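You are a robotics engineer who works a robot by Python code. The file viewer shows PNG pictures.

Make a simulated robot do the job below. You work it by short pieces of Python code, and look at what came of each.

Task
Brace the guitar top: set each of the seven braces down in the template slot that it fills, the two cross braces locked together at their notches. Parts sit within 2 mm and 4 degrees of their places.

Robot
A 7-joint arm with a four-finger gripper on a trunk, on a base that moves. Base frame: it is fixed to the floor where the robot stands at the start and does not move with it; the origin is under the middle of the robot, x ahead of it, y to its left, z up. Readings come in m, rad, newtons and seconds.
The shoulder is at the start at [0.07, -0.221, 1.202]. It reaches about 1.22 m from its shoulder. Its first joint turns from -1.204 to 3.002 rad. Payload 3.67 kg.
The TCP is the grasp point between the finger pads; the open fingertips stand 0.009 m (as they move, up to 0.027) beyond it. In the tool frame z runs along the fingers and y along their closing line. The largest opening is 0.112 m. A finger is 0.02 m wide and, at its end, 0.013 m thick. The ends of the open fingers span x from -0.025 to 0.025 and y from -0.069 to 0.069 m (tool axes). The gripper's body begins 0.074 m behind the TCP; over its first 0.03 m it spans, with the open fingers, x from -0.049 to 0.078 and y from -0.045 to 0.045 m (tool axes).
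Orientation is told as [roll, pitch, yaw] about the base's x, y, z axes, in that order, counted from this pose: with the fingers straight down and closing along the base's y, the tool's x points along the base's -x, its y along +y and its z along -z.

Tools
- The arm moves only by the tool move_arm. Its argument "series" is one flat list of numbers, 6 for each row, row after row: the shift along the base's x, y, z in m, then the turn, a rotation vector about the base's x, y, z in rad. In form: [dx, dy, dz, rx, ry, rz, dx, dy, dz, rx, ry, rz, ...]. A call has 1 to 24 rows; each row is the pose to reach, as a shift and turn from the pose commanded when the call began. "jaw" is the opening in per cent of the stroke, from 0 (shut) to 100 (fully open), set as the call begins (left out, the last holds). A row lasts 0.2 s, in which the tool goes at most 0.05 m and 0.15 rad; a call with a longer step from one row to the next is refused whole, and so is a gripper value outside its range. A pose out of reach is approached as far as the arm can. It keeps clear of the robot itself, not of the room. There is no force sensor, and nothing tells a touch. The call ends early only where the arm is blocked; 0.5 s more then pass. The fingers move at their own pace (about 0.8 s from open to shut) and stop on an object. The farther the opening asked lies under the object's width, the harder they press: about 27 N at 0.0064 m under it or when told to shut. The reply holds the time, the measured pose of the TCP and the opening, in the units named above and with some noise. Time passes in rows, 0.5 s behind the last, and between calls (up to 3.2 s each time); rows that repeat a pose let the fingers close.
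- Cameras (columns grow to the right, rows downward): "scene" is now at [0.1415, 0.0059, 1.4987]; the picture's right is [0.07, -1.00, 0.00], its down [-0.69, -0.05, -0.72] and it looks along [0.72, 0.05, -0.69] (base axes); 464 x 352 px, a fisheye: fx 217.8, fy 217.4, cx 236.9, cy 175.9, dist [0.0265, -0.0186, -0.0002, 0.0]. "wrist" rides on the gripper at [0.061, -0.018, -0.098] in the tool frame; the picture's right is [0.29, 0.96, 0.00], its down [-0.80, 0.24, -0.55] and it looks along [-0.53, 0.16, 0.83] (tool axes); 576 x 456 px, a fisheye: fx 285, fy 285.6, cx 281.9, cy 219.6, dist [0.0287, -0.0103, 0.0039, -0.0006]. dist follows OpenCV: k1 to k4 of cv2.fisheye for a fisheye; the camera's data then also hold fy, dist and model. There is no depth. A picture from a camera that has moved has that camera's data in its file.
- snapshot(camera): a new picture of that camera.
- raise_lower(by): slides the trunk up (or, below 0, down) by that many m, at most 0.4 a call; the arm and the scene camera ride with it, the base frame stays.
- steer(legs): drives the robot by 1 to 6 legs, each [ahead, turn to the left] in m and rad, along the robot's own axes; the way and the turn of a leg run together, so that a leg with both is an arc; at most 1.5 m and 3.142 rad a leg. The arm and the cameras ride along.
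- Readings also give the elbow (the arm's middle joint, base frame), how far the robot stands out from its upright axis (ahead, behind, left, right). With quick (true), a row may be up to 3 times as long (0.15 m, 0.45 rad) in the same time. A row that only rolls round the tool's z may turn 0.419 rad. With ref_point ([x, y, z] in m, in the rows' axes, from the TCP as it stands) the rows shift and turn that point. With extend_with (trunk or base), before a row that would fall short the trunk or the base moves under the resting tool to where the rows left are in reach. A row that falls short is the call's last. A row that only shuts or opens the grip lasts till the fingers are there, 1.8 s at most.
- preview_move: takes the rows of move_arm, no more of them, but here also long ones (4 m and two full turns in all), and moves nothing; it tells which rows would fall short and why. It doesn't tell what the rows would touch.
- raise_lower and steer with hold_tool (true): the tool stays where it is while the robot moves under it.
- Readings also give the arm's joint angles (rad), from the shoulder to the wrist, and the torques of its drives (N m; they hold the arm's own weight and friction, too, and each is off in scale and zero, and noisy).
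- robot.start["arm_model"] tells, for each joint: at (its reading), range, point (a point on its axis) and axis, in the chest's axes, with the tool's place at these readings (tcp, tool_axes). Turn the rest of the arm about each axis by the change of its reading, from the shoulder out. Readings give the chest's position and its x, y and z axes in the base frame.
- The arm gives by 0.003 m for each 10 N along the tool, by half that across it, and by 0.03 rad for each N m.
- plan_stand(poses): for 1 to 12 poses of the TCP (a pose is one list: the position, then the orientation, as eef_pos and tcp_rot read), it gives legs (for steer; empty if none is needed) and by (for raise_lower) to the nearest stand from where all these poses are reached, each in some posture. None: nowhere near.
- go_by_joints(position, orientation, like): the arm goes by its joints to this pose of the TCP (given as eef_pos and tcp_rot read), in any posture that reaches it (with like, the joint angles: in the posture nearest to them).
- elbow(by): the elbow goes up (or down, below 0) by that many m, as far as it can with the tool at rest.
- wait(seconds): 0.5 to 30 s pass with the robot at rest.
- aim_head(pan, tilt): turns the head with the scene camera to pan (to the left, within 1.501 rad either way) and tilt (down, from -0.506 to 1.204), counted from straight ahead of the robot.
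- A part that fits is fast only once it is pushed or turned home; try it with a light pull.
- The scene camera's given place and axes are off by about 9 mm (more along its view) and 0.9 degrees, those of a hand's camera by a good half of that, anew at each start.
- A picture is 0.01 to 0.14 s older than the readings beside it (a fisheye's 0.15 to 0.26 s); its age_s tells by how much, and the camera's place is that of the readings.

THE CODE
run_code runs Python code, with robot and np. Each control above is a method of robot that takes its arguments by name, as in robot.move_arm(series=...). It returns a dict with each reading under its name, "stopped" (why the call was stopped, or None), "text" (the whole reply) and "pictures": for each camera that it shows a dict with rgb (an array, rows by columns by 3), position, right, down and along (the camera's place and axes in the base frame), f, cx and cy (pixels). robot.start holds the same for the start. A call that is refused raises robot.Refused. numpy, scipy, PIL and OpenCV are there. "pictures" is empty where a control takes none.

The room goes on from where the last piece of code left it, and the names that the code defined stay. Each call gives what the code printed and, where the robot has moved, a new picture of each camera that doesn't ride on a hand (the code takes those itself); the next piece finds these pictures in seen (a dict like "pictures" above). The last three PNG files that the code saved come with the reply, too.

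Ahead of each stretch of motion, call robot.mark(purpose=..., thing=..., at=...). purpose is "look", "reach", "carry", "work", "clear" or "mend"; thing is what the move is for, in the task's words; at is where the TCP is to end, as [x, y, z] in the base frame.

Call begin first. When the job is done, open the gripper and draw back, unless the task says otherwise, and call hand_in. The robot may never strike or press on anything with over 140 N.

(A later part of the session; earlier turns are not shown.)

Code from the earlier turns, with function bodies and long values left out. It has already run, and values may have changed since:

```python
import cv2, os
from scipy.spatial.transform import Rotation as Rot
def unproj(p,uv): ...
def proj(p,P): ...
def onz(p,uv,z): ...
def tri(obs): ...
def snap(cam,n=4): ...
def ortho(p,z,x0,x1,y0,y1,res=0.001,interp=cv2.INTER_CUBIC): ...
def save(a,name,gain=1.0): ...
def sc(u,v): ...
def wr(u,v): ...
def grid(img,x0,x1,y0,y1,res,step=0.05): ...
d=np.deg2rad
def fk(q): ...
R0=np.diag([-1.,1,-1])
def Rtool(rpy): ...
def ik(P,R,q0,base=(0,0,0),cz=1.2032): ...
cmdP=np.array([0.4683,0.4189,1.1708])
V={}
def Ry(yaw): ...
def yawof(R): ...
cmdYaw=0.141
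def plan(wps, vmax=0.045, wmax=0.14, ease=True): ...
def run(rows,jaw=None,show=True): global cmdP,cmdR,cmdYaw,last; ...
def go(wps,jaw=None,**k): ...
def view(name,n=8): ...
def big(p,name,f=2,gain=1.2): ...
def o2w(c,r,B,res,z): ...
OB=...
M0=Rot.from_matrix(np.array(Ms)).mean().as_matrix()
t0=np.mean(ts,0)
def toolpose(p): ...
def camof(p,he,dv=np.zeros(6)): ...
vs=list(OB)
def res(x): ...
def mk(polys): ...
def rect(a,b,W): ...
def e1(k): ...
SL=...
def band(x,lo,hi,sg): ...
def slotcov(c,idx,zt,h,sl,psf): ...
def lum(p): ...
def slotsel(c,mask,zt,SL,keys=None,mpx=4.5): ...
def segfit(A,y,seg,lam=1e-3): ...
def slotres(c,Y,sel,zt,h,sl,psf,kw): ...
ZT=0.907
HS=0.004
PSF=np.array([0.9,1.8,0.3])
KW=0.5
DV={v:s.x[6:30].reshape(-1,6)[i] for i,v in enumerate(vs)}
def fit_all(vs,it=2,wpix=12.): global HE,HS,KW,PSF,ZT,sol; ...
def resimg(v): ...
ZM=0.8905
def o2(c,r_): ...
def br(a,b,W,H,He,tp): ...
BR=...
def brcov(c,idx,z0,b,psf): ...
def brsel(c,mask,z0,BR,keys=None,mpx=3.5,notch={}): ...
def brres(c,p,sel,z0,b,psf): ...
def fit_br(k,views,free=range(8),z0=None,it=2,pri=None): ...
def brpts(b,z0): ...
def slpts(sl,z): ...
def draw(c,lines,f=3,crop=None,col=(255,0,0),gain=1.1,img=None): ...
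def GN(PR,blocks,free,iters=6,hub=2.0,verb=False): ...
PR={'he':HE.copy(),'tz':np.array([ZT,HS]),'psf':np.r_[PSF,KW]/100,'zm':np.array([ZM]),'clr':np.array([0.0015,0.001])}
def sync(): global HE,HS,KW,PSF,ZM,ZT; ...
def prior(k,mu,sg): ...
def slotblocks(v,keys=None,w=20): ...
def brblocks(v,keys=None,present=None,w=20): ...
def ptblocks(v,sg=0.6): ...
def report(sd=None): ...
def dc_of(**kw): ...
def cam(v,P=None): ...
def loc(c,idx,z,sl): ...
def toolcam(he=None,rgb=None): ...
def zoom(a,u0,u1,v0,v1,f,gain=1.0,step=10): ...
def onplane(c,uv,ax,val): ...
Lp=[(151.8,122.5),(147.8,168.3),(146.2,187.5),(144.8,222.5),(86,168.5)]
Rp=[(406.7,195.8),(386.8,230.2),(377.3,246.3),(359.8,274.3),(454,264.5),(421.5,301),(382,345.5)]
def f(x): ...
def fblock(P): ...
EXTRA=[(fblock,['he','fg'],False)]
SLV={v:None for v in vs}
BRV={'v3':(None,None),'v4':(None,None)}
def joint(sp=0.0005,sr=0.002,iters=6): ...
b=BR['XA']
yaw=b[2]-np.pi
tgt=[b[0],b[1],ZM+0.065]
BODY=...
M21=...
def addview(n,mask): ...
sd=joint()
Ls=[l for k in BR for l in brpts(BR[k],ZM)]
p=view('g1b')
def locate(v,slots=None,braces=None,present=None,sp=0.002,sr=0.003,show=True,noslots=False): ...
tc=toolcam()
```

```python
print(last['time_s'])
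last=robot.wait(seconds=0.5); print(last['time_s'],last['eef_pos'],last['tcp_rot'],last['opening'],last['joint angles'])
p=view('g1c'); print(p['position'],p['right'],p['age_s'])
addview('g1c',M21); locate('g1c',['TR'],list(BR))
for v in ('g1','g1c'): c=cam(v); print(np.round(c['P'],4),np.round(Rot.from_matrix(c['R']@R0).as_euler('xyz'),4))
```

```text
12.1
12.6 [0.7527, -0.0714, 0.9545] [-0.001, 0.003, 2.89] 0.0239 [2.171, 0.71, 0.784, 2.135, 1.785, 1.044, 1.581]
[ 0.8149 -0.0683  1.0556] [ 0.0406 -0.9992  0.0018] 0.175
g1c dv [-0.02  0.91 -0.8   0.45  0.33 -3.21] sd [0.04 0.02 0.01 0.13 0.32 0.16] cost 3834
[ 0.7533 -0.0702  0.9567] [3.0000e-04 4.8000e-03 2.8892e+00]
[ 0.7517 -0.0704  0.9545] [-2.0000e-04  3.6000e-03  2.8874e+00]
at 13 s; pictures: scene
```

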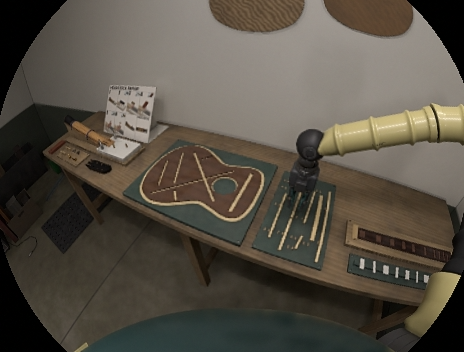

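```python
print({v:V[v]['age_s'] for v in V})
way=[np.array(x,float) for x in [(0.4683,0.4189,1.1708,0.141),(0.75,0.41,1.08,d(-10)),(0.84,0.30,1.05,d(-75)),(0.80,0.09,1.05,d(-135)),(0.80,-0.07,1.04,d(-190)),(0.7528,-0.0708,0.9548,-3.3955)]]
STEP={}
for i,v in enumerate(['v1','v2','v3','v4','g1']):
    dl=way[i+1]-way[i]; T=max(np.linalg.norm(dl[:3])/(0.03 if v=='g1' else 0.045),abs(dl[3])/0.14); n=int(np.ceil(T+1))
    st=dl/(n-1); STEP[v]=np.r_[st[:3],0,0,st[3]]; PR['lag'+v]=np.array([0.001]); print(v,np.round(STEP[v],4))
del BRV['g1'],SLV['g1']; BRV['g1c']=(None,None); SLV['g1c']=['TR']
def joint(sp=0.0005,sr=0.0015,iters=6):
    bl=list(EXTRA)
    for v in SLV: bl+=slotblocks(v,SLV[v])
    for v in OB: bl+=ptblocks(v)
    for v in BRV: bl+=brblocks(v,*BRV[v])
    for v in set(SLV)|set(BRV):
        if v in STEP:
            bl+=[((lambda P,v=v:(P[v]+100*P['lag'+v][0]*STEP[v])/np.array([.0008]*3+[.002,.002,.003])),[v,'lag'+v],False),prior('lag'+v,[0.0011+max(0,V[v]['age_s']-0.163)*0.015],[0.0005])]
        else: bl+=[prior(v,np.zeros(6),[sp]*3+[sr]*3)]
    bl+=[prior('he',np.zeros(6),[.004]*3+[.007]*3),prior('psf',PR['psf'],[.002,.005,.002,.002])]
    for k in BR: bl.append(prior('b'+k,BR[k],[.01]*8))
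    bl.append((lambda P:np.array([(P['bXA'][3]-P['sXA'][3]+0.001)/0.0005]),['bXA','sXA'],False))
    pg=[k for k in PR if k.startswith('xp')]
    bl.append((lambda P:(np.array([P[k][2] for k in pg])-np.mean([P[k][2] for k in pg]))/0.0003,pg,False))
    c,sd=GN(PR,bl,[k for k in PR if k not in('clr','in') and any(k in b[1] for b in bl)],iters=iters); sync(); print('cost',c); return sd
joint(); sd=joint(); report(sd); print({v:round(PR['lag'+v][0]*100,3) for v in STEP},sd['zm'],sd['tz'],PR['fg'])
def plan(wps,vmax=0.045,wmax=0.14,ease=True,tail=(0.55,0.15,0.015)):
    pts=np.array([np.r_[cmdP,cmdYaw]]+[list(w) for w in wps],float)
    vm=np.broadcast_to(vmax,len(wps))
    seg=np.maximum(np.linalg.norm(np.diff(pts[:,:3],axis=0),axis=1)/vm,np.abs(np.diff(pts[:,3]))/wmax)
    s=np.r_[0,np.cumsum(seg)];T=s[-1]
    tail=list(tail); head=[0.55] if T>1.5 else []
    n=max(0,int(np.ceil(T-sum(tail)-sum(head))))
    w=np.array(head+[1.]*n+tail)
    u=np.cumsum(w)/w.sum()*T
    return np.stack([np.interp(u,s,pts[:,k]) for k in range(4)],1)
```

```text
{'v1': 0.175, 'v2': 0.181, 'v3': 0.187, 'v4': 0.16, 'g1': 0.163, 'g1b': 0.163, 'g1c': 0.175}
v1 [ 0.0402 -0.0013 -0.013   0.      0.     -0.0451]
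v2 [ 0.01   -0.0122 -0.0033  0.      0.     -0.1261]
v3 [-0.005  -0.0262  0.      0.      0.     -0.1309]
v4 [ 0.     -0.0229 -0.0014  0.      0.     -0.1371]
g1 [-0.0118 -0.0002 -0.0213  0.      0.     -0.0198]
cost 11066.408582473407
cost 11158.365782238141
HE [ 1.94  4.02  3.42 -0.96  5.39 -6.29] ZT,HS [0.90497 0.00479] ZM 0.89068 psf [ 1.01  3.42 -0.15  0.24] clr [1.5 1. ]
sd he [0.17 0.35 0.19 1.06 0.99 1.31]
 slot XA [0.8135 0.3233] -57.51 [343.01   8.73]
 slot XB [0.8662 0.3016] 32.58 [314.9    8.88]
 slot T1 [0.8906 0.4185] 12.03 [205.17   7.94]
 slot T2 [0.8456 0.4747] 11.26 [162.43   8.02]
 slot F1 [0.7335 0.3686] 27.59 [50.25  7.92]
 slot F2 [0.9702 0.3154] -52.9 [53.19  7.85]
 slot TR [0.8044 0.1279] -12.45 [208.39  13.66]
 brace T1 [ 0.729  -0.0138] -12.64 [205.67   7.42  12.89   5.51  61.23]
 brace XA [ 0.7537 -0.0699] -14.45 [342.27   8.34  15.     5.39  77.82]
 brace T2 [ 0.78   -0.1271] -16.16 [162.51   7.3   12.99   5.49  48.89]
 brace Fn [ 0.625  -0.0874] -22.06 [52.38  7.74 12.18  5.92 17.33]
 brace TR [ 0.7387 -0.1533] -12.31 [210.92  13.46  14.68   5.13  62.94]
 brace XB [ 0.7143 -0.1788] -12.82 [315.31   8.57  14.72   5.    74.73]
 brace Ff [ 0.8887 -0.052 ] 7.72 [52.8   7.85 10.92  6.72 18.73]
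  v1 [-1.34  0.64  1.72  2.58  1.17  4.03]
  v2 [-1.15 -0.03  0.49  0.62 -1.7   8.26]
  v3 [-1.13  1.8   0.99 -1.26 -3.15  8.18]
  v4 [-0.19  0.71 -0.41  4.9   0.83  1.15]
  g1 [ 1.51  1.47  1.33  0.34  0.04 -1.12]
  g1b [ 1.51  1.47  1.33  0.34  0.02 -1.1 ]
  g1c [ 0.63  1.54 -0.18  0.99  0.34  1.02]
{'v1': np.float64(0.056), 'v2': np.float64(0.074), 'v3': np.float64(0.071), 'v4': np.float64(0.026), 'g1': np.float64(0.1)} [0.0005583] [5.35126267e-04 7.79844675e-05] [ 0.02484476  0.00489988 -0.00027712]
at 13 s; pictures: none, as the robot has not moved
```

```python
TIP=0.027
def wrap(a): return (a+np.pi)%(2*np.pi)-np.pi
def truepose(v):
    c=cam(v); return c['P'],c['R']
def fcentre(v,z=TIP):
    P,R=truepose(v); return P+R@np.array([0,PR['fg'][2],z]), V[v]['cmdYaw']+wrap(yawof(R)-V[v]['cmdYaw'])
def aim(v,xy,ztip,yaw):
    # commanded pose that brings the fingertip centre to xy,ztip with this yaw, given the view v
    F,y=fcentre(v); return np.r_[V[v]['cmdP']+np.array([xy[0],xy[1],ztip])-F, V[v]['cmdYaw']+wrap(yaw-y)]
b=BR['XA']; g=aim('g1c',b[:2],ZM+0.0068,b[2]+np.pi); print(g,fcentre('g1c'))
robot.mark(purpose='reach',thing='cross brace with the notch up',at=[float(x) for x in g[:3]])
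r=go([g],vmax=0.018)
p=view('g2'); addview('g2',M21); PR['g2']=PR['g1c'].copy(); locate('g2',['TR'],list(BR))
def relbr(v,k):
    P,R=truepose(v); b=BR[k]; q=R.T@(np.array([b[0],b[1],ZM])-P); 
    e=R.T@np.array([np.cos(b[2]),np.sin(b[2]),0]); e=e*np.sign(e[0])
    print(k,'bottom centre in tool (mm)',np.round(q*1000,2),'dir y,z (mrad)',np.round(e[1:]*1000,1)); return q,e
relbr('g2','XA')
Ls=[l for k in BR for l in brpts(BR[k],ZM)]
save(draw(cam('g2'),Ls,2),'a.png')
```

```text
[ 0.75405208 -0.0711907   0.92414631 -3.39788572] (array([ 0.75253932, -0.06955759,  0.92810823]), np.float64(-3.391533129724475))
cmd [ 0.7541 -0.0712  0.9241] -3.3979 meas [0.7532, -0.0711, 0.9246] [-0.001, 0.002, 2.89] d(mm) [-0.9  0.1  0.5] open 0.0239
  q [2.129, 0.696, 0.761, 2.128, 1.74, 1.004, 1.6] tau [45.12, -8.42, 12.57, -1.43, 0.09, -0.34, -0.53] chest [0.121, 0.008, 1.2008]
g2 dv [ 0.93  0.25  1.73  1.32 -0.69 -0.29] sd [0.03 0.01 0.02 0.23 0.3  0.17] cost 6817
XA bottom centre in tool (mm) [-0.19 -0.44 33.33] dir y,z (mrad) [2.  2.8]
at 14 s; pictures: scene, a.png
```

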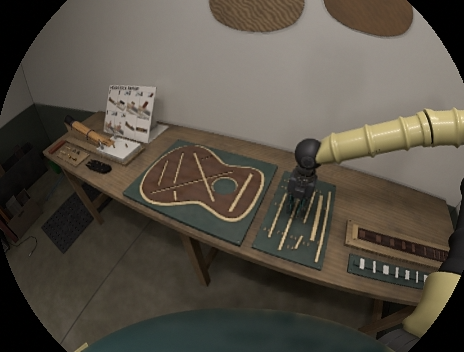

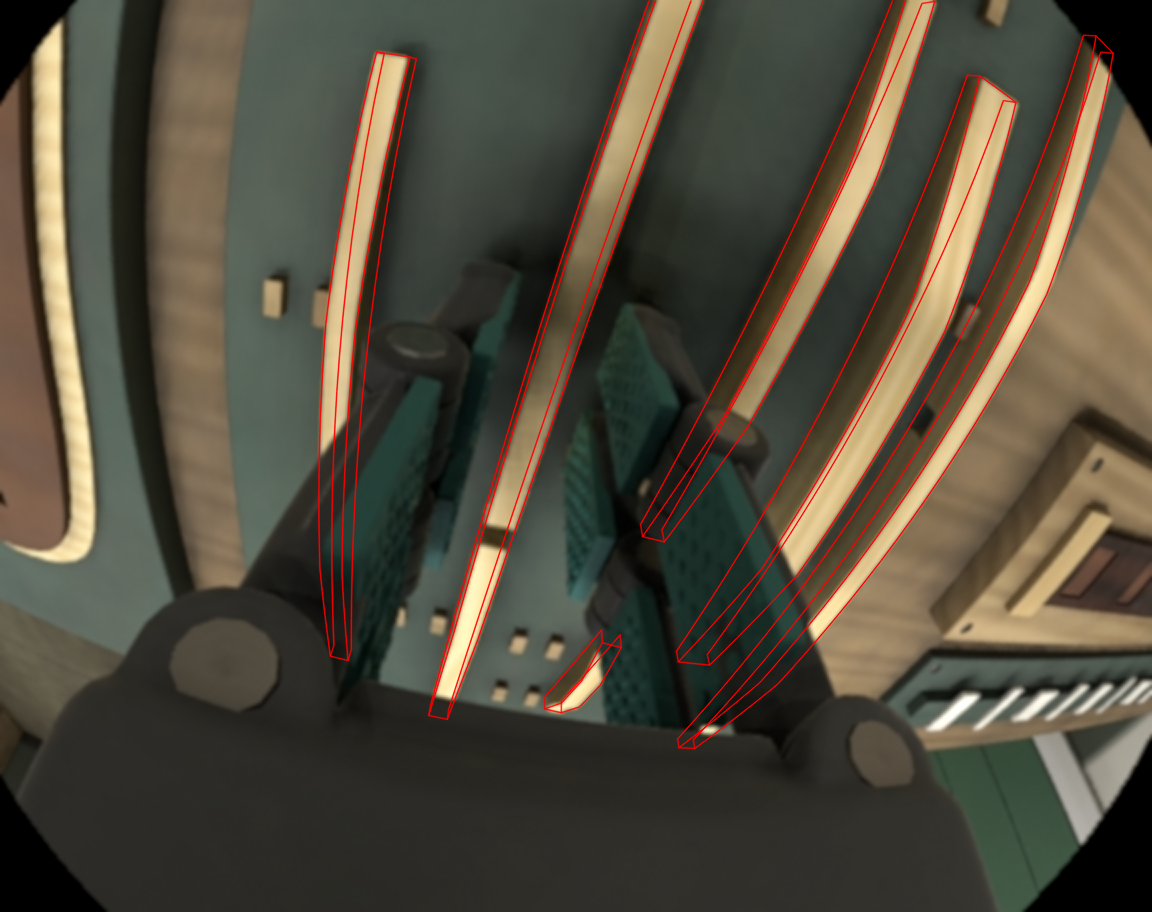

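```python
def ax(b): e=np.array([np.cos(b[2]),np.sin(b[2]),0]); return np.array([b[0],b[1],0]),e,np.array([-e[1],e[0],0])
def prof(v,b,ss,t,z,ch=0):
    o,e,n=ax(b); t=np.atleast_1d(t); z=np.broadcast_to(z,t.shape)
    P=o+ss[:,None,None]*e+t[None,:,None]*n+z[None,:,None]*np.array([0,0,1.])
    uv=proj(cam(v),P).astype(np.float32); return cv2.remap(V[v]['rgb'],uv[...,0],uv[...,1],cv2.INTER_CUBIC).mean(1)[:,ch]
ss=np.arange(-0.058,-0.0359,0.001)
print(np.round(ss*1000))
for v in ('v4','g1c','g2'): print(v,np.round(prof(v,BR['XA'],ss,np.linspace(-.002,.002,5),ZM+BR['XA'][5])))
ss=np.arange(0.025,0.0471,0.001); print(np.round(ss*1000))
for v in ('v4','g1c','g2'): print(v,np.round(prof(v,BR['XB'],ss,np.full(3,BR['XB'][4]/2),ZM+np.array([.003,.004,.005]))))
def crossing():
    oa,ea,_=ax(SL['XA']);ob,eb,_=ax(SL['XB']); return np.linalg.solve(np.stack([ea[:2],-eb[:2]],1),(ob-oa)[:2])
print('crossing along XA, XB',crossing())
robot.mark(purpose='reach',thing='cross brace with the notch up',at=[float(x) for x in cmdP])
r=run([np.r_[cmdP,cmdYaw]],jaw=0)
p=view('g3'); big(p,'a.png')
```

```text
[-58. -57. -56. -55. -54. -53. -52. -51. -50. -49. -48. -47. -46. -45.
 -44. -43. -42. -41. -40. -39. -38. -37. -36.]
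v4 [238. 238. 238. 237. 238. 238. 235. 219. 188. 146. 109.  93.  93. 102.
 116. 131. 156. 192. 221. 235. 236. 236. 235.]
g1c [229. 229. 228. 227. 226. 226. 227. 214. 165. 100.  68.  64.  63.  62.
  73.  87. 117. 173. 207. 210. 208. 207. 205.]
g2 [231. 230. 228. 226. 224. 223. 221. 210. 164.  98.  61.  54.  55.  56.
  54.  58. 102. 166. 197. 198. 195. 193. 191.]
[25. 26. 27. 28. 29. 30. 31. 32. 33. 34. 35. 36. 37. 38. 39. 40. 41. 42.
 43. 44. 45. 46. 47.]
v4 [70. 69. 65. 56. 46. 43. 44. 44. 44. 44. 45. 50. 59. 68. 72. 73. 72. 71.
 69. 68. 68. 69. 70.]
g1c [72. 74. 72. 56. 39. 31. 23. 22. 23. 24. 23. 29. 53. 70. 70. 69. 68. 68.
 68. 68. 68. 68. 68.]
g2 [71. 72. 72. 55. 33. 27. 23. 20. 21. 22. 22. 26. 53. 69. 69. 69. 69. 68.
 68. 68. 68. 68. 67.]
crossing along XA, XB [ 0.04666592 -0.03281853]
cmd [ 0.7541 -0.0712  0.9241] -3.3979 meas [0.753, -0.0712, 0.9243] [-0.002, 0.004, 2.881] d(mm) [-1.1 -0.   0.2] open 0.0079
  q [2.131, 0.696, 0.759, 2.128, 1.74, 1.004, 1.607] tau [43.01, -8.6, 10.98, -1.36, 0.25, -0.36, -0.62] chest [0.1209, 0.008, 1.2009]
at 15 s; pictures: scene, a.png
```

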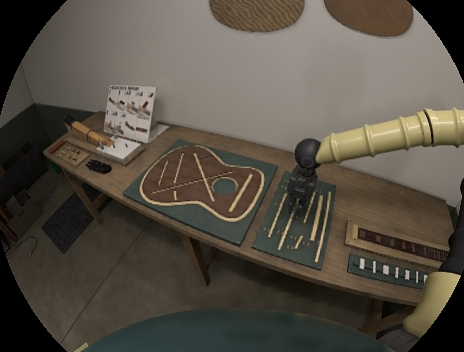

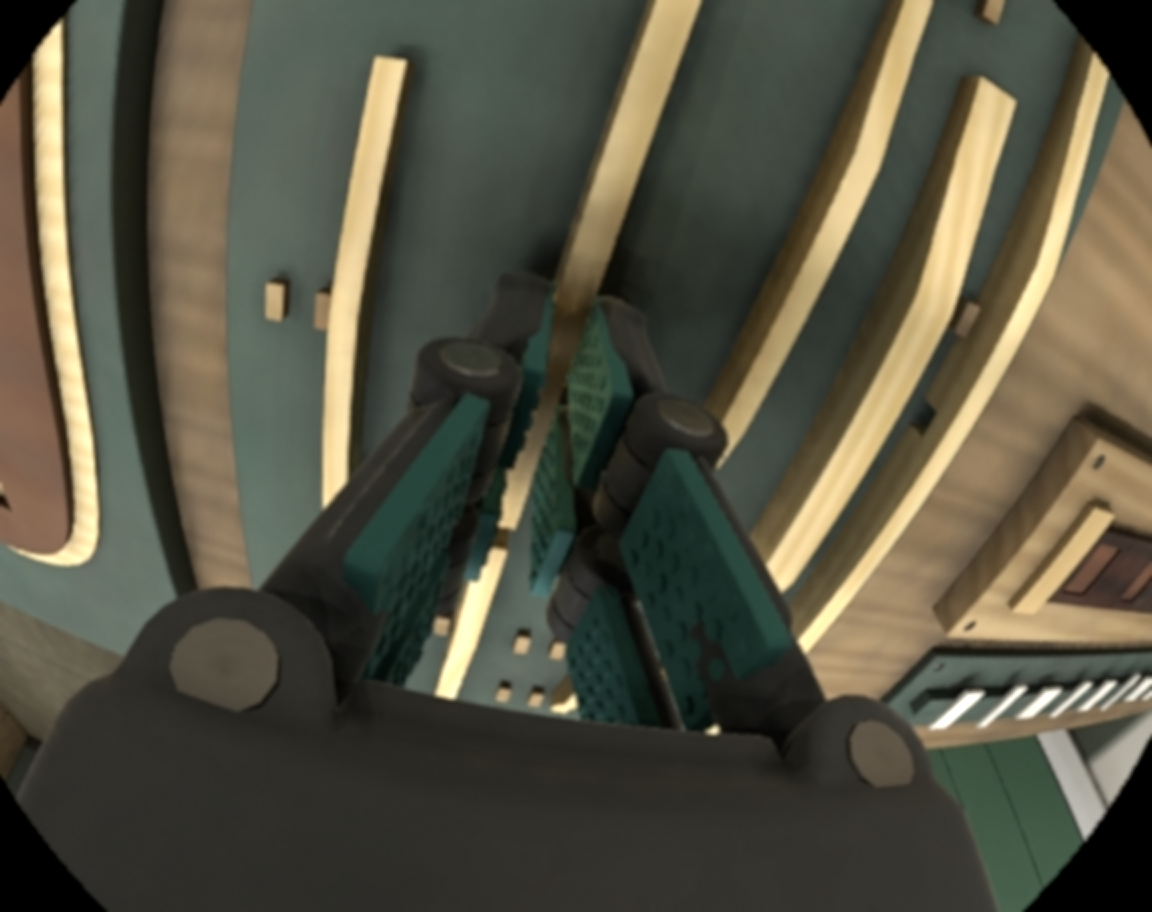

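```python
M8=mk([BODY,[(497,272),(552,276),(550,330),(535,420),(505,470),(498,520),(482,580),(440,620),(405,690),(340,700),(255,590),(410,400),(418,350),(470,335)],[(598,295),(645,312),(668,392),(715,402),(730,450),(790,600),(830,700),(780,740),(580,720),(550,620),(530,590),(533,490),(560,400),(575,350)]])
addview('g3',M8); PR['g3']=PR['g2'].copy(); locate('g3',['TR'],['T1','T2','TR','XB'],list(BR))
def refit_br(k,v,free=(0,1,2),present=None,lat=False):
    # refit a brace's place in one located view
    for rep in range(2):
        bl=brblocks(v,[k],present); b0=PR['b'+k].copy(); o,e,n=ax(b0)
        sg=np.full(8,1e-6); sg[list(free)]=0.005
        bl.append(prior('b'+k,b0,sg))
        if lat: bl.append((lambda P:np.array([(P['b'+k][:2]-b0[:2])@e[:2]/1e-5]),['b'+k],False))
        c,sd=GN(PR,bl,['b'+k],iters=8); sync()
    b=BR[k]; print(k,np.round(b[:2],4),round(np.rad2deg(b[2]),2),np.round(b[3:]*1000,2),'cost',round(c))
refit_br('XA','g3',lat=True); q,e=relbr('g3','XA')
HAND={'XA':(q,e)}
ss=np.arange(-0.058,-0.0359,0.001); print(np.round(prof('g3',BR['XA'],ss,np.linspace(0,.002,3)*-1,ZM+BR['XA'][5])))
save(draw(cam('g3'),brpts(BR['XA'],ZM),4,(190,390,0,360)),'a.png')
for v in ('g1c','g2','g3'): c=cam(v); print(np.round(c['P'],4),np.round(Rot.from_matrix(c['R']@R0).as_euler('xyz'),4),V[v]['r']['eef_pos'],V[v]['r']['tcp_rot'],np.round(toolpose(V[v])[0],4))
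```

```text
g3 dv [-0.18  1.56 -0.05  2.06  0.4  -1.43] sd [0.03 0.02 0.02 0.29 0.3  0.2 ] cost 5519
XA [ 0.7539 -0.0695] -14.85 [342.27   8.34  15.     5.39  77.82] cost 1098
XA bottom centre in tool (mm) [-0.52 -0.42 33.61] dir y,z (mrad) [0.4 4. ]
[217. 210. 205. 204. 201. 202. 199. 188. 152.  93.  56.  51.  54.  55.
  54.  53.  80. 142. 184. 184. 180. 182. 184.]
[ 0.7524 -0.0698  0.9551] [-7.0000e-04  3.5000e-03  2.8917e+00] [0.7527, -0.0714, 0.9545] [-0.001, 0.003, 2.89] [ 0.7517 -0.0714  0.9553]
[ 0.7537 -0.0704  0.924 ] [-1.3000e-03  2.8000e-03  2.8914e+00] [0.7532, -0.0711, 0.9246] [-0.001, 0.002, 2.89] [ 0.7528 -0.0707  0.9223]
[ 0.7541 -0.0701  0.9243] [-1.1000e-03  4.0000e-03  2.8828e+00] [0.753, -0.0712, 0.9243] [-0.002, 0.004, 2.881] [ 0.7543 -0.0716  0.9243]
at 15 s; pictures: a.png
```

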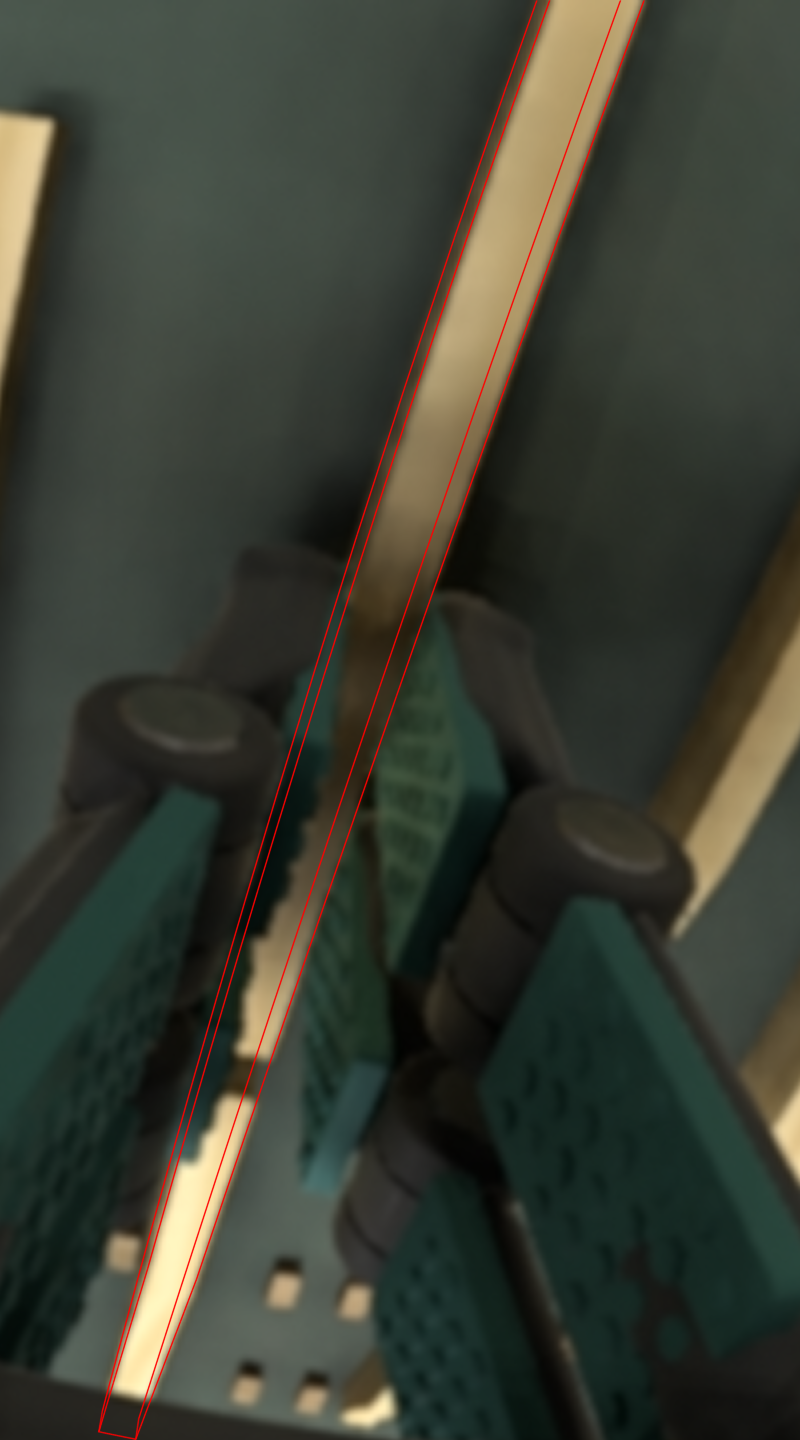

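```python
def view(name,n=8):
    p=snap('wrist',n); p['r']={k:v for k,v in last.items() if k!='pictures'}; p['cmdP']=cmdP.copy(); p['cmdYaw']=cmdYaw
    R=Rtool(last['tcp_rot']); p['position']=np.array(last['eef_pos'])+R@t0; p['right'],p['down'],p['along']=(R@M0).T
    V[name]=p; return p
def smooth(rows,k=1):
    # round the corners of a row list
    rows=np.vstack([np.r_[cmdP,cmdYaw],rows])
    for i in range(k):
        r2=rows.copy(); r2[2:-3]=0.25*rows[1:-4]+0.5*rows[2:-3]+0.25*rows[3:-2]; rows=r2
    return rows[1:]
o,e,n=ax(SL['XA']); yawA=SL['XA'][2]
T=o+0.0007*e+0.0004*n; T[2]=ZT+0.012+0.0336
robot.mark(purpose='carry',thing='cross brace with the notch up',at=[float(T[0]),float(T[1]),float(ZT-HS+0.0336)])
rows=smooth(plan([(cmdP[0],cmdP[1],0.952,cmdYaw),(cmdP[0]+0.006,cmdP[1]+0.04,0.972,cmdYaw+0.2),(T[0]-0.004,T[1]-0.025,0.968,yawA-0.12),(*T,yawA)],vmax=[0.025,0.04,0.045,0.02],wmax=0.145))
print(len(rows))
r=run(rows)
p=view('h1'); big(p,'a.png')
```

```text
22
cmd [0.8142 0.3229 0.9506] -1.0038 meas [0.813, 0.323, 0.9503] [0.0, 0.004, -1.003] d(mm) [-1.2  0.1 -0.3] open 0.0079
  q [1.794, 0.07, 1.216, 1.466, 1.841, 1.265, -0.684] tau [57.49, 3.4, 14.55, -3.18, 0.06, -0.41, -0.52] chest [0.1201, 0.0085, 1.2025]
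at 20 s; pictures: scene, a.png
```

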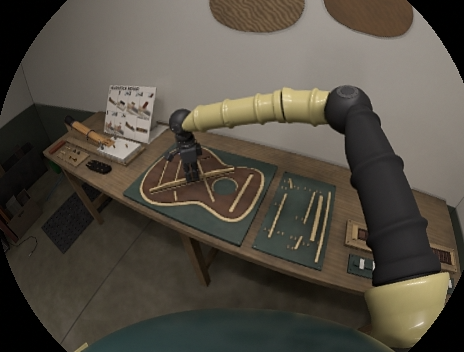

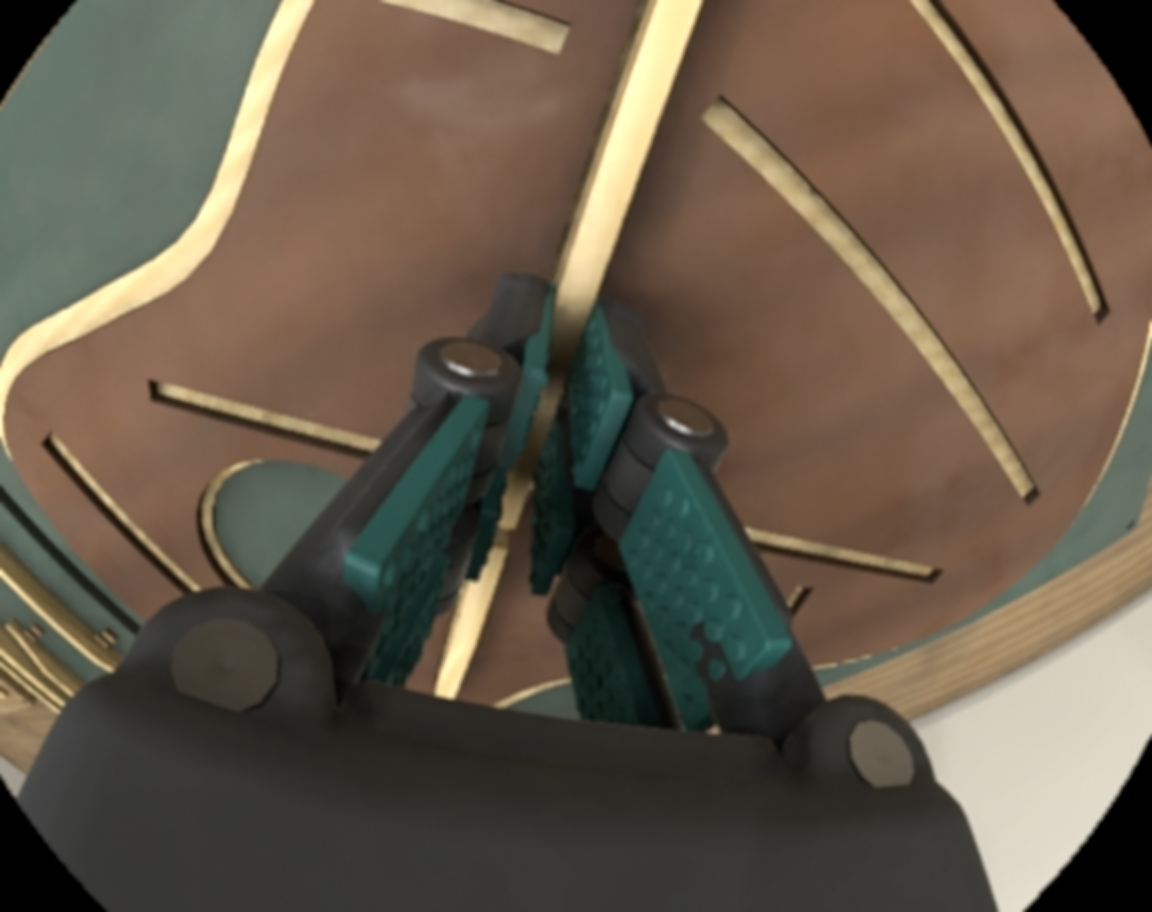

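```python
MH=M8|mk([[(640,0),(708,0),(600,310),(520,540),(462,700),(430,700),(490,530),(550,290)]])
addview('h1',MH); SLV['h1']=['XB','T1','T2','F1','TR']; locate('h1',SLV['h1'])
def offs(v,k,hand=None):
    # held brace's bottom line against slot k, in the slot's axes
    P,R=truepose(v); q,e_=hand or HAND[k]; o,e,n=ax(SL[k])
    C=P+R@q; D=R@e_; D=D*np.sign(D@e)
    out=np.array([(C-o)@e,(C-o)@n,C[2]-(ZT-HS),D@n,D[2],(R[:,2]@n)])
    print(k,'along %.2f lat %.2f above floor %.2f mm; yaw %.1f pitch %.1f roll %.1f mrad'%tuple(out*1000)); return out
offs('h1','XA')
sd=joint(); sd=joint(); report(sd); print(crossing())
offs('h1','XA')
c=cam('h1'); im=draw(c,[l for k in SL for l in slpts(SL[k],ZT)],2); save(im,'a.png')
def resimg(v):
    c=cam(v); sel=slotsel(c,V[v]['mask'],ZT,SL,SLV.get(v)); im=np.stack([V[v]['Y']*0.5]*3,-1)
    for k in sel:
        e=slotres(c,V[v]['Y'],sel[k],ZT,HS,SL[k],PSF,KW); im[sel[k][0]]=128+4*e[:,None]
    return im
save(cv2.resize(resimg('h1')[:340],None,fx=2.5,fy=2.5,interpolation=cv2.INTER_CUBIC),'b.png')
```

```text
h1 dv [ 0.48  1.53  0.6  -1.36  0.43 -2.05] sd [0.05 0.03 0.02 0.22 0.33 0.15] cost 2031
XA along -0.68 lat 0.21 above floor 17.10 mm; yaw -1.7 pitch 0.9 roll -1.1 mrad
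cost 12883.160160604266
cost 12829.916555534222
HE [ 1.98  4.09  3.42 -1.17  5.14 -6.5 ] ZT,HS [0.90486 0.00494] ZM 0.8906 psf [ 1.03  3.37 -0.15  0.25] clr [1.5 1. ]
sd he [0.15 0.34 0.18 0.93 0.87 1.22]
 slot XA [0.8134 0.3228] -57.5 [342.86   8.74]
 slot XB [0.866 0.301] 32.6 [315.13   8.78]
 slot T1 [0.8907 0.4181] 12.06 [204.87   7.84]
 slot T2 [0.8455 0.4742] 11.29 [162.59   7.85]
 slot F1 [0.7333 0.3679] 27.65 [50.18  7.75]
 slot F2 [0.97   0.3149] -52.89 [53.19  7.86]
 slot TR [0.8041 0.1276] -12.39 [208.51  13.67]
 brace T1 [ 0.7289 -0.0142] -12.56 [205.63   7.42  12.84   5.47  61.21]
 brace XA [ 0.7536 -0.0703] -14.38 [342.14   8.35  14.98   5.38  77.85]
 brace T2 [ 0.7801 -0.1274] -16.09 [162.49   7.3   13.01   5.49  48.99]
 brace Fn [ 0.6249 -0.0879] -21.98 [52.39  7.73 12.2   5.95 17.33]
 brace TR [ 0.7387 -0.1537] -12.23 [210.98  13.48  14.71   5.17  62.96]
 brace XB [ 0.7144 -0.1792] -12.74 [315.45   8.58  14.76   5.05  74.76]
 brace Ff [ 0.8886 -0.0522] 7.83 [52.68  7.89 10.4   6.71 16.6 ]
  v1 [-1.37 -0.18  1.64  3.25  2.22  4.35]
  v2 [-1.32 -0.61  0.22  1.15 -1.02  8.26]
  v3 [-1.32  1.61  0.56 -2.06 -2.5   8.98]
  v4 [-0.16  0.65 -0.51  4.07  0.9   2.28]
  g1 [ 1.51  1.47  1.33  0.34  0.04 -1.12]
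  g1b [ 1.51  1.47  1.33  0.34  0.02 -1.1 ]
  g1c [ 0.59  1.31 -0.26  0.43  0.21  2.21]
  g2 [ 0.93  0.25  1.73  1.32 -0.69 -0.29]
  g3 [-0.18  1.56 -0.05  2.06  0.4  -1.43]
  h1 [ 0.23  0.9   0.33 -1.13  0.5  -1.61]
[ 0.04667218 -0.03267463]
XA along -0.61 lat 0.03 above floor 17.09 mm; yaw -1.5 pitch 0.7 roll -1.0 mrad
at 20 s; pictures: a.png, b.png
```

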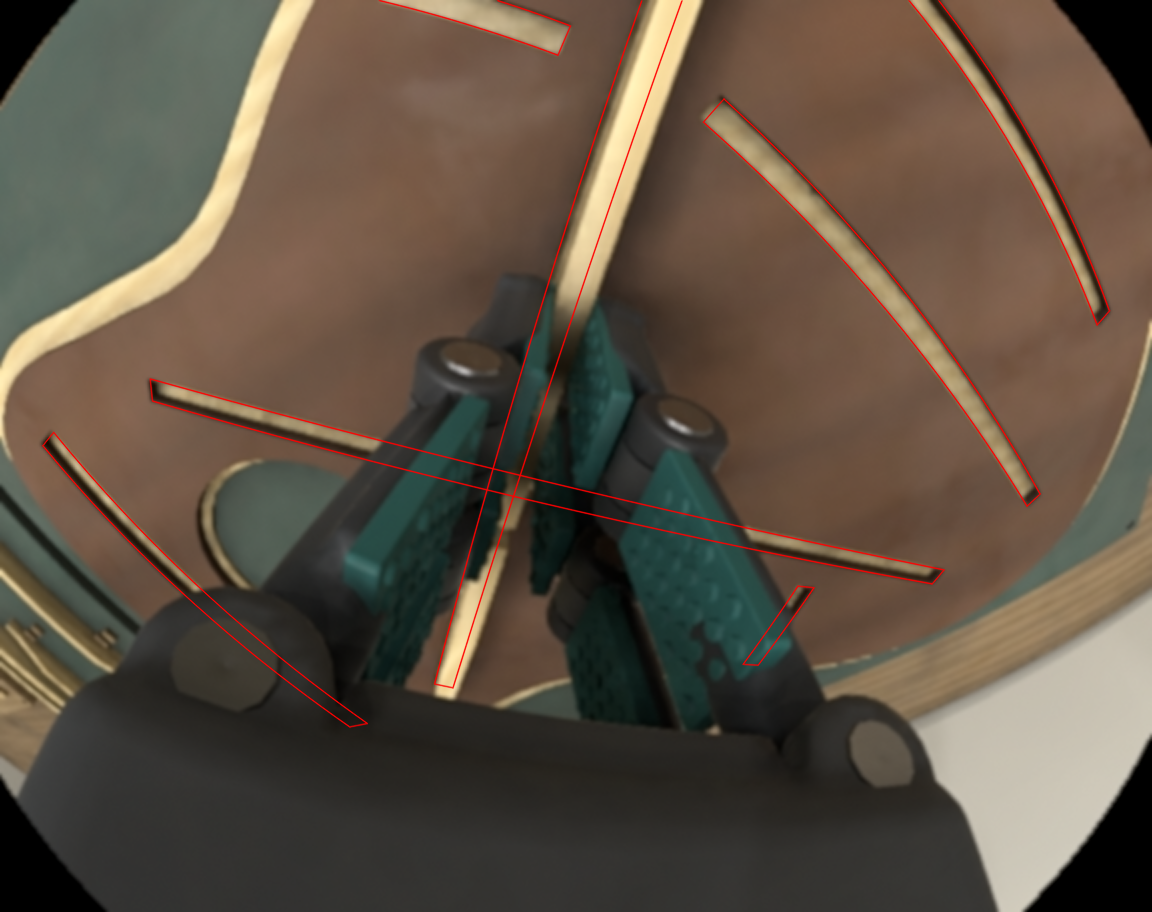

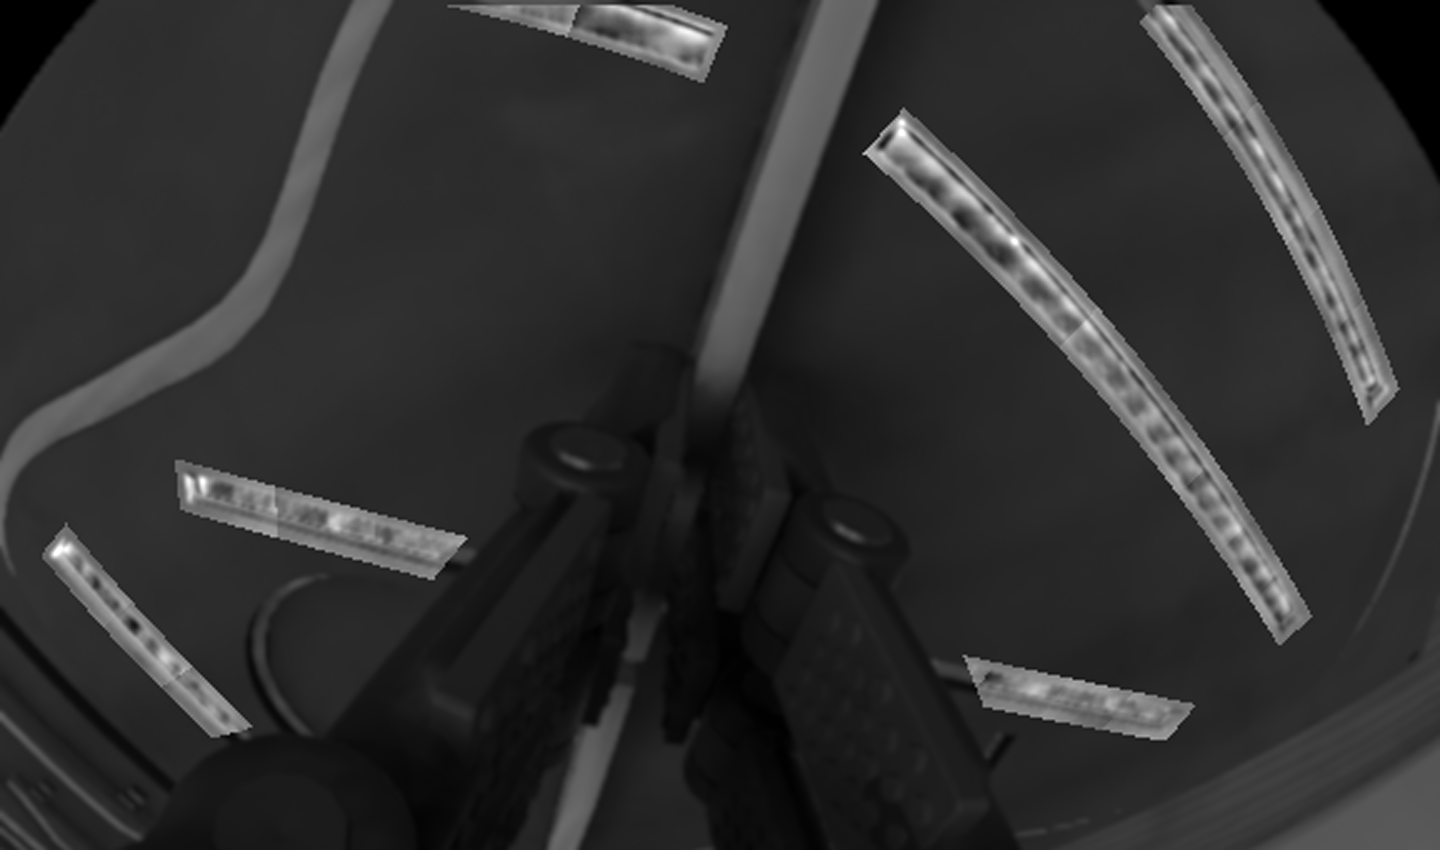

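```python
def inhand_prof(v,k,xs=(0.045,0.06,0.075,-0.07,-0.09)):
    # edges of the held brace's top face in the tool frame
    c=toolcam(rgb=V[v]['rgb']); q,e_=HAND[k]; b=BR[k]; out=[]
    for x in xs:
        X=x+np.linspace(-0.004,0.004,9); ys=np.arange(-0.009,0.009,0.0001)
        hh=np.minimum(b[5],b[6]+(b[5]-b[6])/b[7]*(b[3]/2-np.abs(X-q[0])))
        P=np.stack(np.broadcast_arrays(X[:,None],ys[None,:],(q[2]+e_[2]*X-hh)[:,None]),-1)
        uv=proj(c,P).astype(np.float32); pr=cv2.remap(V[v]['rgb'][...,0].copy(),uv[...,0],uv[...,1],cv2.INTER_CUBIC).mean(0)
        g=np.gradient(cv2.GaussianBlur(pr[None],(0,0),2)[0]); 
        def pk(g):
            i=np.argmax(g); w=np.clip(g-0.5*g[i],0,None)*(np.abs(np.arange(len(g))-i)<12); return (w@ys)/w.sum()
        out.append((x,pk(g*(ys<0)),pk(-g*(ys>0))))
    return np.round(np.array(out)*1000,2).tolist()
print(inhand_prof('g3','XA'));print(inhand_prof('h1','XA'))
def corr(v,k,along,height,lat=0.0):
    o,e,n=ax(SL[k]); f=offs(v,k); P=V[v]['cmdP']+(along-f[0])*e+(lat-f[1])*n+np.array([0,0,height-f[2]])
    return np.r_[P,V[v]['cmdYaw']-f[3]]
g=corr('h1','XA',0.00085,HS+0.0015)
r=go([g],vmax=0.01)
view('h2'); addview('h2',MH); PR['h2']=PR['h1'].copy(); locate('h2',SLV['h1']); offs('h2','XA');
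```

```text
[[45.0, -4.26, 3.85], [60.0, -4.26, 3.82], [75.0, -4.28, 3.83], [-70.0, -4.43, 3.78], [-90.0, -4.44, 3.85]]
[[45.0, -4.15, 3.87], [60.0, -4.1, 3.9], [75.0, -4.05, 3.95], [-70.0, -6.24, 3.68], [-90.0, -5.72, 3.62]]
XA along -0.61 lat 0.03 above floor 17.09 mm; yaw -1.5 pitch 0.7 roll -1.0 mrad
cmd [0.815  0.3216 0.9399] -1.0022 meas [0.8156, 0.3223, 0.9398] [0.0, 0.004, -1.004] d(mm) [ 0.6  0.7 -0.1] open 0.0079
  q [1.784, 0.072, 1.21, 1.466, 1.833, 1.255, -0.681] tau [56.97, 2.48, 13.83, -2.75, 0.06, -0.17, -0.47] chest [0.1202, 0.0087, 1.2025]
h2 dv [-1.94  0.04  0.64  3.01  2.9   6.37] sd [0.04 0.02 0.02 0.21 0.31 0.14] cost 1855
XA along 0.78 lat -0.43 above floor 6.90 mm; yaw 5.5 pitch -4.1 roll -0.9 mrad
at 21 s; pictures: scene
```

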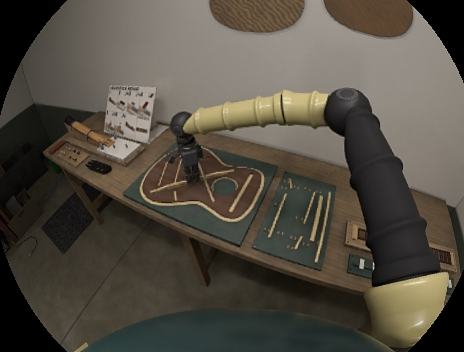

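```python
locate('h2',SLV['h1'],sp=0.005,sr=0.01); offs('h2','XA'); print(V['h2']['age_s'],V['h1']['age_s'],inhand_prof('h2','XA'))
save(draw(cam('h2'),[l for k in SL for l in slpts(SL[k],ZT)],2),'a.png')
save(cv2.resize(resimg('h2')[:340],None,fx=2.5,fy=2.5,interpolation=cv2.INTER_CUBIC),'b.png')
for v in ('h1','h2'):
    q=np.array(V[v]['r']['joint angles']); p_,r_,_,_=fk(q); Rc=np.array(V[v]['r']['chest axes']).T
    c=cam(v); print(np.round(Rc@p_+V[v]['r']['chest position'],4),np.round(Rot.from_matrix(Rc@r_@R0).as_euler('xyz'),4),'vis',np.round(c['P'],4),np.round(Rot.from_matrix(c['R']@R0).as_euler('xyz'),4))
pp=robot.snapshot(camera='wrist')['pictures']['wrist']; P,R=toolpose(pp); print(P,Rot.from_matrix(R@R0).as_euler('xyz'))
```

```text
h2 dv [-1.94  0.04  0.64  3.03  2.93  6.38] sd [0.04 0.02 0.02 0.21 0.31 0.14] cost 1847
XA along 0.78 lat -0.43 above floor 6.90 mm; yaw 5.5 pitch -4.2 roll -0.9 mrad
0.169 0.183 [[45.0, -4.13, 3.88], [60.0, -4.08, 3.92], [75.0, -4.06, 3.97], [-70.0, -4.64, 3.68], [-90.0, -5.48, 3.59]]
[0.8143 0.3233 0.9497] [ 2.000e-04  2.400e-03 -1.002e+00] vis [0.8132 0.3239 0.9506] [-1.0000e-03  3.3000e-03 -1.0046e+00]
[0.8155 0.3217 0.9404] [ 5.000e-04  4.600e-03 -1.006e+00] vis [0.8137 0.3223 0.9404] [-8.000e-04  8.100e-03 -9.976e-01]
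[0.81473036 0.32166665 0.93869029] [-0.00190825  0.00334503 -1.00403761]
at 21 s; pictures: a.png, b.png
```

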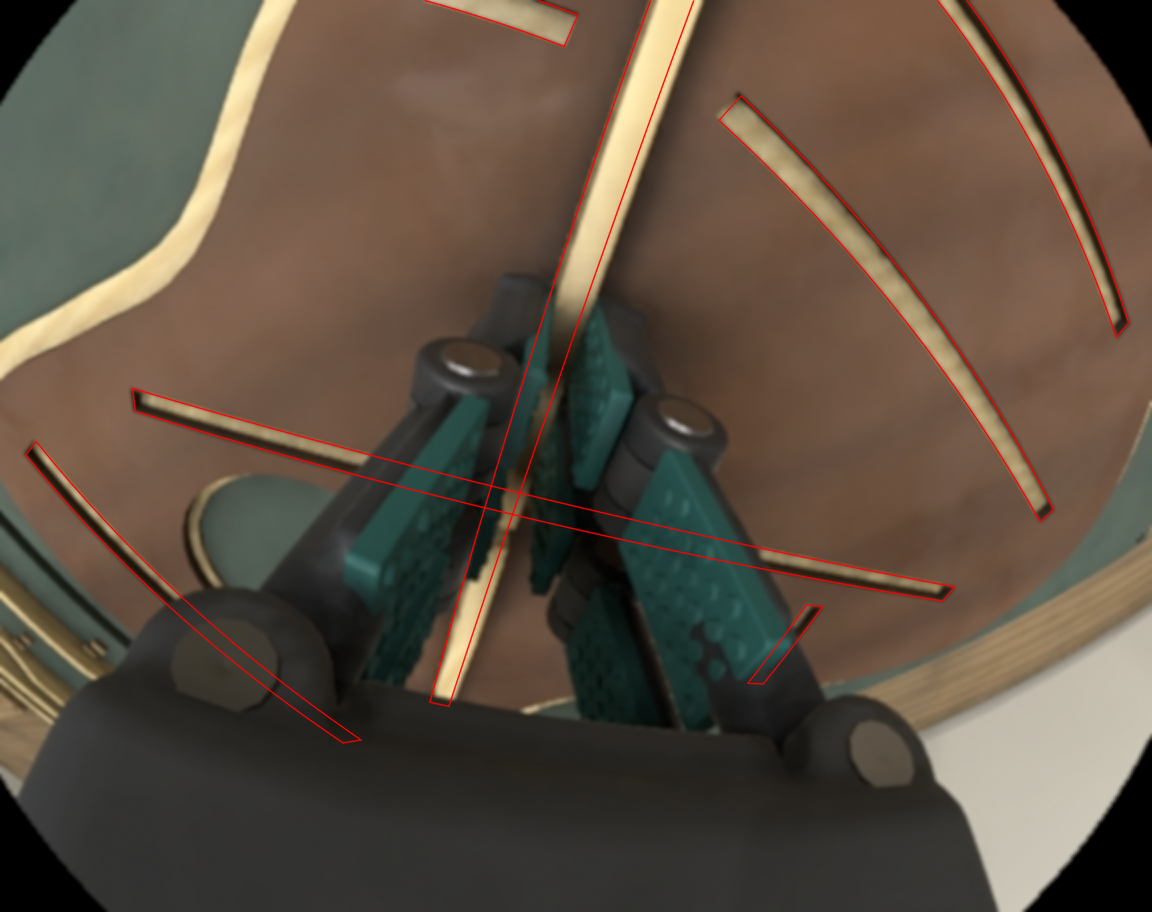

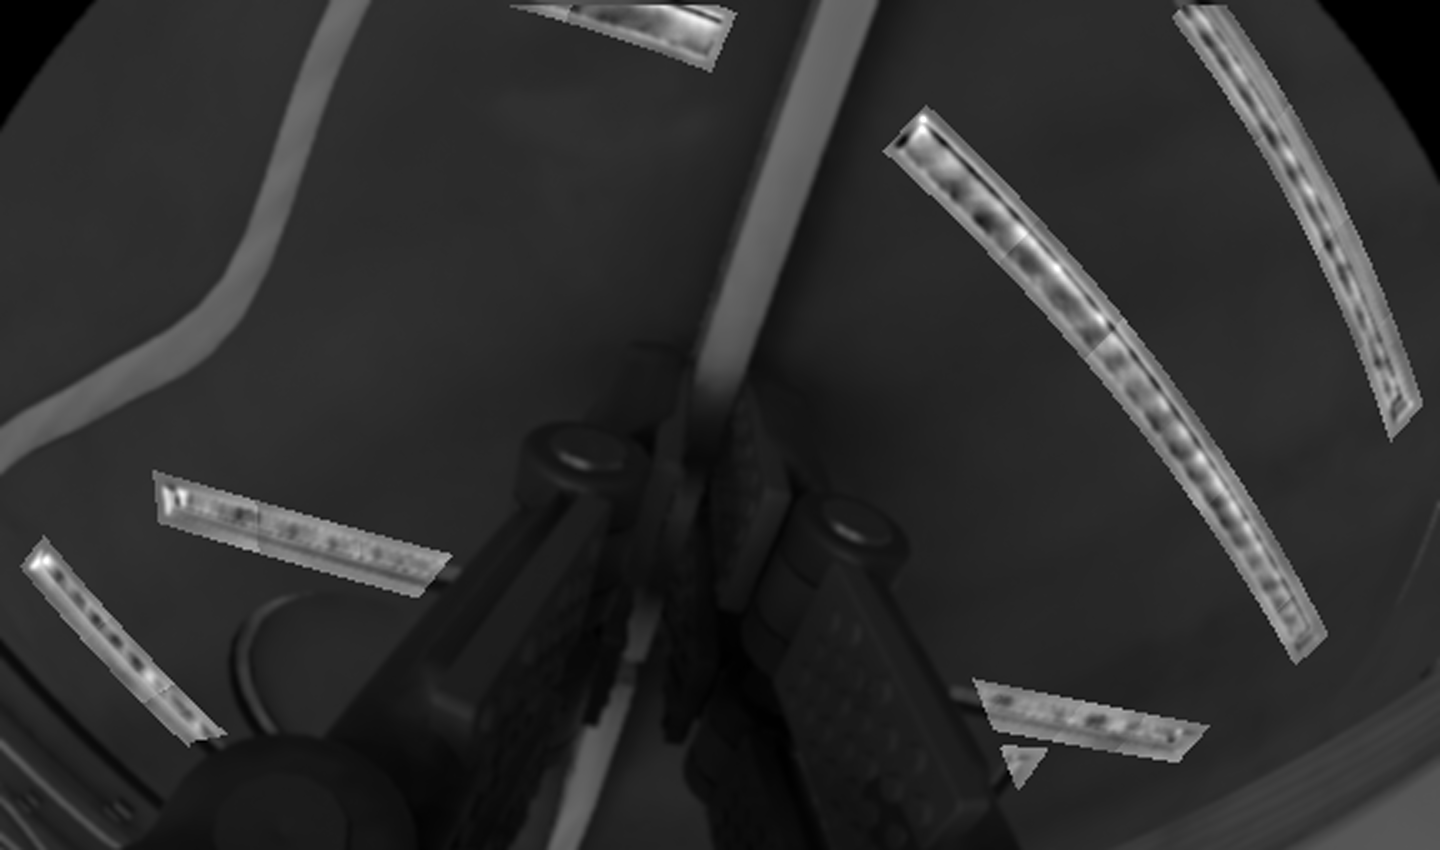

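```python
last=robot.wait(seconds=0.5); print(last['time_s'],last['eef_pos'],last['tcp_rot'],last['joint angles'],last['joint torques'])
view('h3'); addview('h3',MH); PR['h3']=PR['h1'].copy(); locate('h3',SLV['h1'],sr=0.01); offs('h3','XA');
```

```text
21.2 [0.8155, 0.3223, 0.94] [0.0, 0.002, -1.004] [1.784, 0.07, 1.21, 1.466, 1.833, 1.255, -0.681] [57.17, 1.99, 13.62, -2.64, 0.09, -0.11, -0.57]
h3 dv [-1.86  0.13  0.12  1.34  1.4   5.44] sd [0.04 0.02 0.02 0.21 0.31 0.14] cost 1942
XA along 0.83 lat -0.39 above floor 6.58 mm; yaw 4.5 pitch 0.1 roll -0.5 mrad
at 21 s; pictures: scene
```

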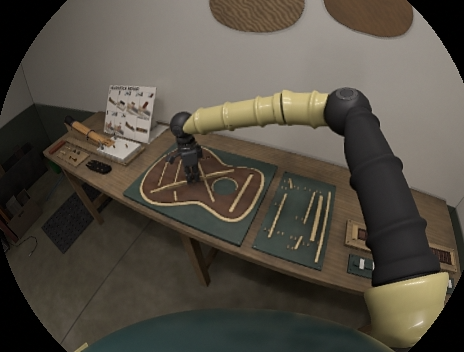

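```python
def fine(g,jaw=None,w=(0.7,0.97,1.0)):
    a=np.r_[cmdP,cmdYaw]; return run([a+(g-a)*x for x in w],jaw)
NV=[0]
def look(k,slots,mask,prev,hand=None):
    NV[0]+=1; v='w%d'%NV[0]; view(v); addview(v,mask); PR[v]=PR[prev].copy(); locate(v,slots,sr=0.01); f=offs(v,k,hand)
    print('   ends lat',np.round((f[1]+np.array([-1,1])*f[3]*SL[k][3]/2)*1000,2),'ends height',np.round((f[2]+np.array([-1,1])*f[4]*SL[k][3]/2)*1000,2)); return v
g=corr('h3','XA',0.00085,HS+0.0007)
fine(g); v=look('XA',SLV['h1'],MH,'h3')
```

```text
XA along 0.83 lat -0.39 above floor 6.58 mm; yaw 4.5 pitch 0.1 roll -0.5 mrad
cmd [0.8153 0.3218 0.939 ] -1.0068 meas [0.8158, 0.3221, 0.9395] [-0.001, 0.004, -1.004] d(mm) [0.5 0.3 0.5] open 0.0079
  q [1.784, 0.07, 1.208, 1.464, 1.833, 1.255, -0.682] tau [57.55, 2.42, 14.13, -3.83, -0.11, -0.27, -0.6] chest [0.1201, 0.0086, 1.2025]
w1 dv [-1.95  0.26  0.39 -0.15  0.03  6.06] sd [0.04 0.02 0.02 0.21 0.31 0.14] cost 1872
XA along 1.01 lat -0.27 above floor 6.35 mm; yaw 5.2 pitch 0.1 roll -1.1 mrad
   ends lat [-1.16  0.61] ends height [6.34 6.37]
at 22 s; pictures: scene
```

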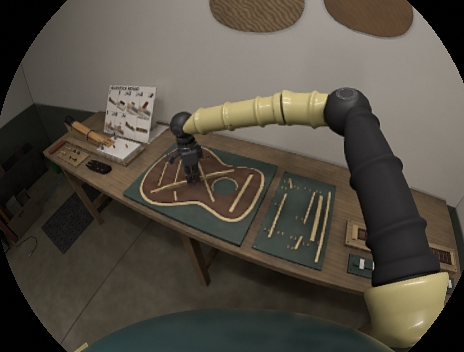

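```python
o,e,n=ax(SL['XA'])
g=np.r_[cmdP+0.0002*n-np.array([0,0,0.0004]),cmdYaw-0.0065]
fine(g,w=(1.0,1.0)); v=look('XA',SLV['h1'],MH,v)
```

```text
cmd [0.8155 0.3219 0.9386] -1.0133 meas [0.8142, 0.3231, 0.9383] [-0.002, 0.004, -1.006] d(mm) [-1.3  1.2 -0.3] open 0.0079
  q [1.782, 0.068, 1.208, 1.463, 1.834, 1.255, -0.679] tau [56.92, 3.98, 13.76, -3.4, -0.08, -0.31, -0.31] chest [0.12, 0.0086, 1.2025]
w2 dv [-0.45 -0.07  1.03 -1.37  0.25  3.7 ] sd [0.04 0.02 0.02 0.2  0.3  0.14] cost 2076
XA along 0.42 lat -0.06 above floor 5.79 mm; yaw 0.8 pitch 1.0 roll -2.9 mrad
   ends lat [-0.2   0.08] ends height [5.62 5.96]
at 23 s; pictures: scene
```

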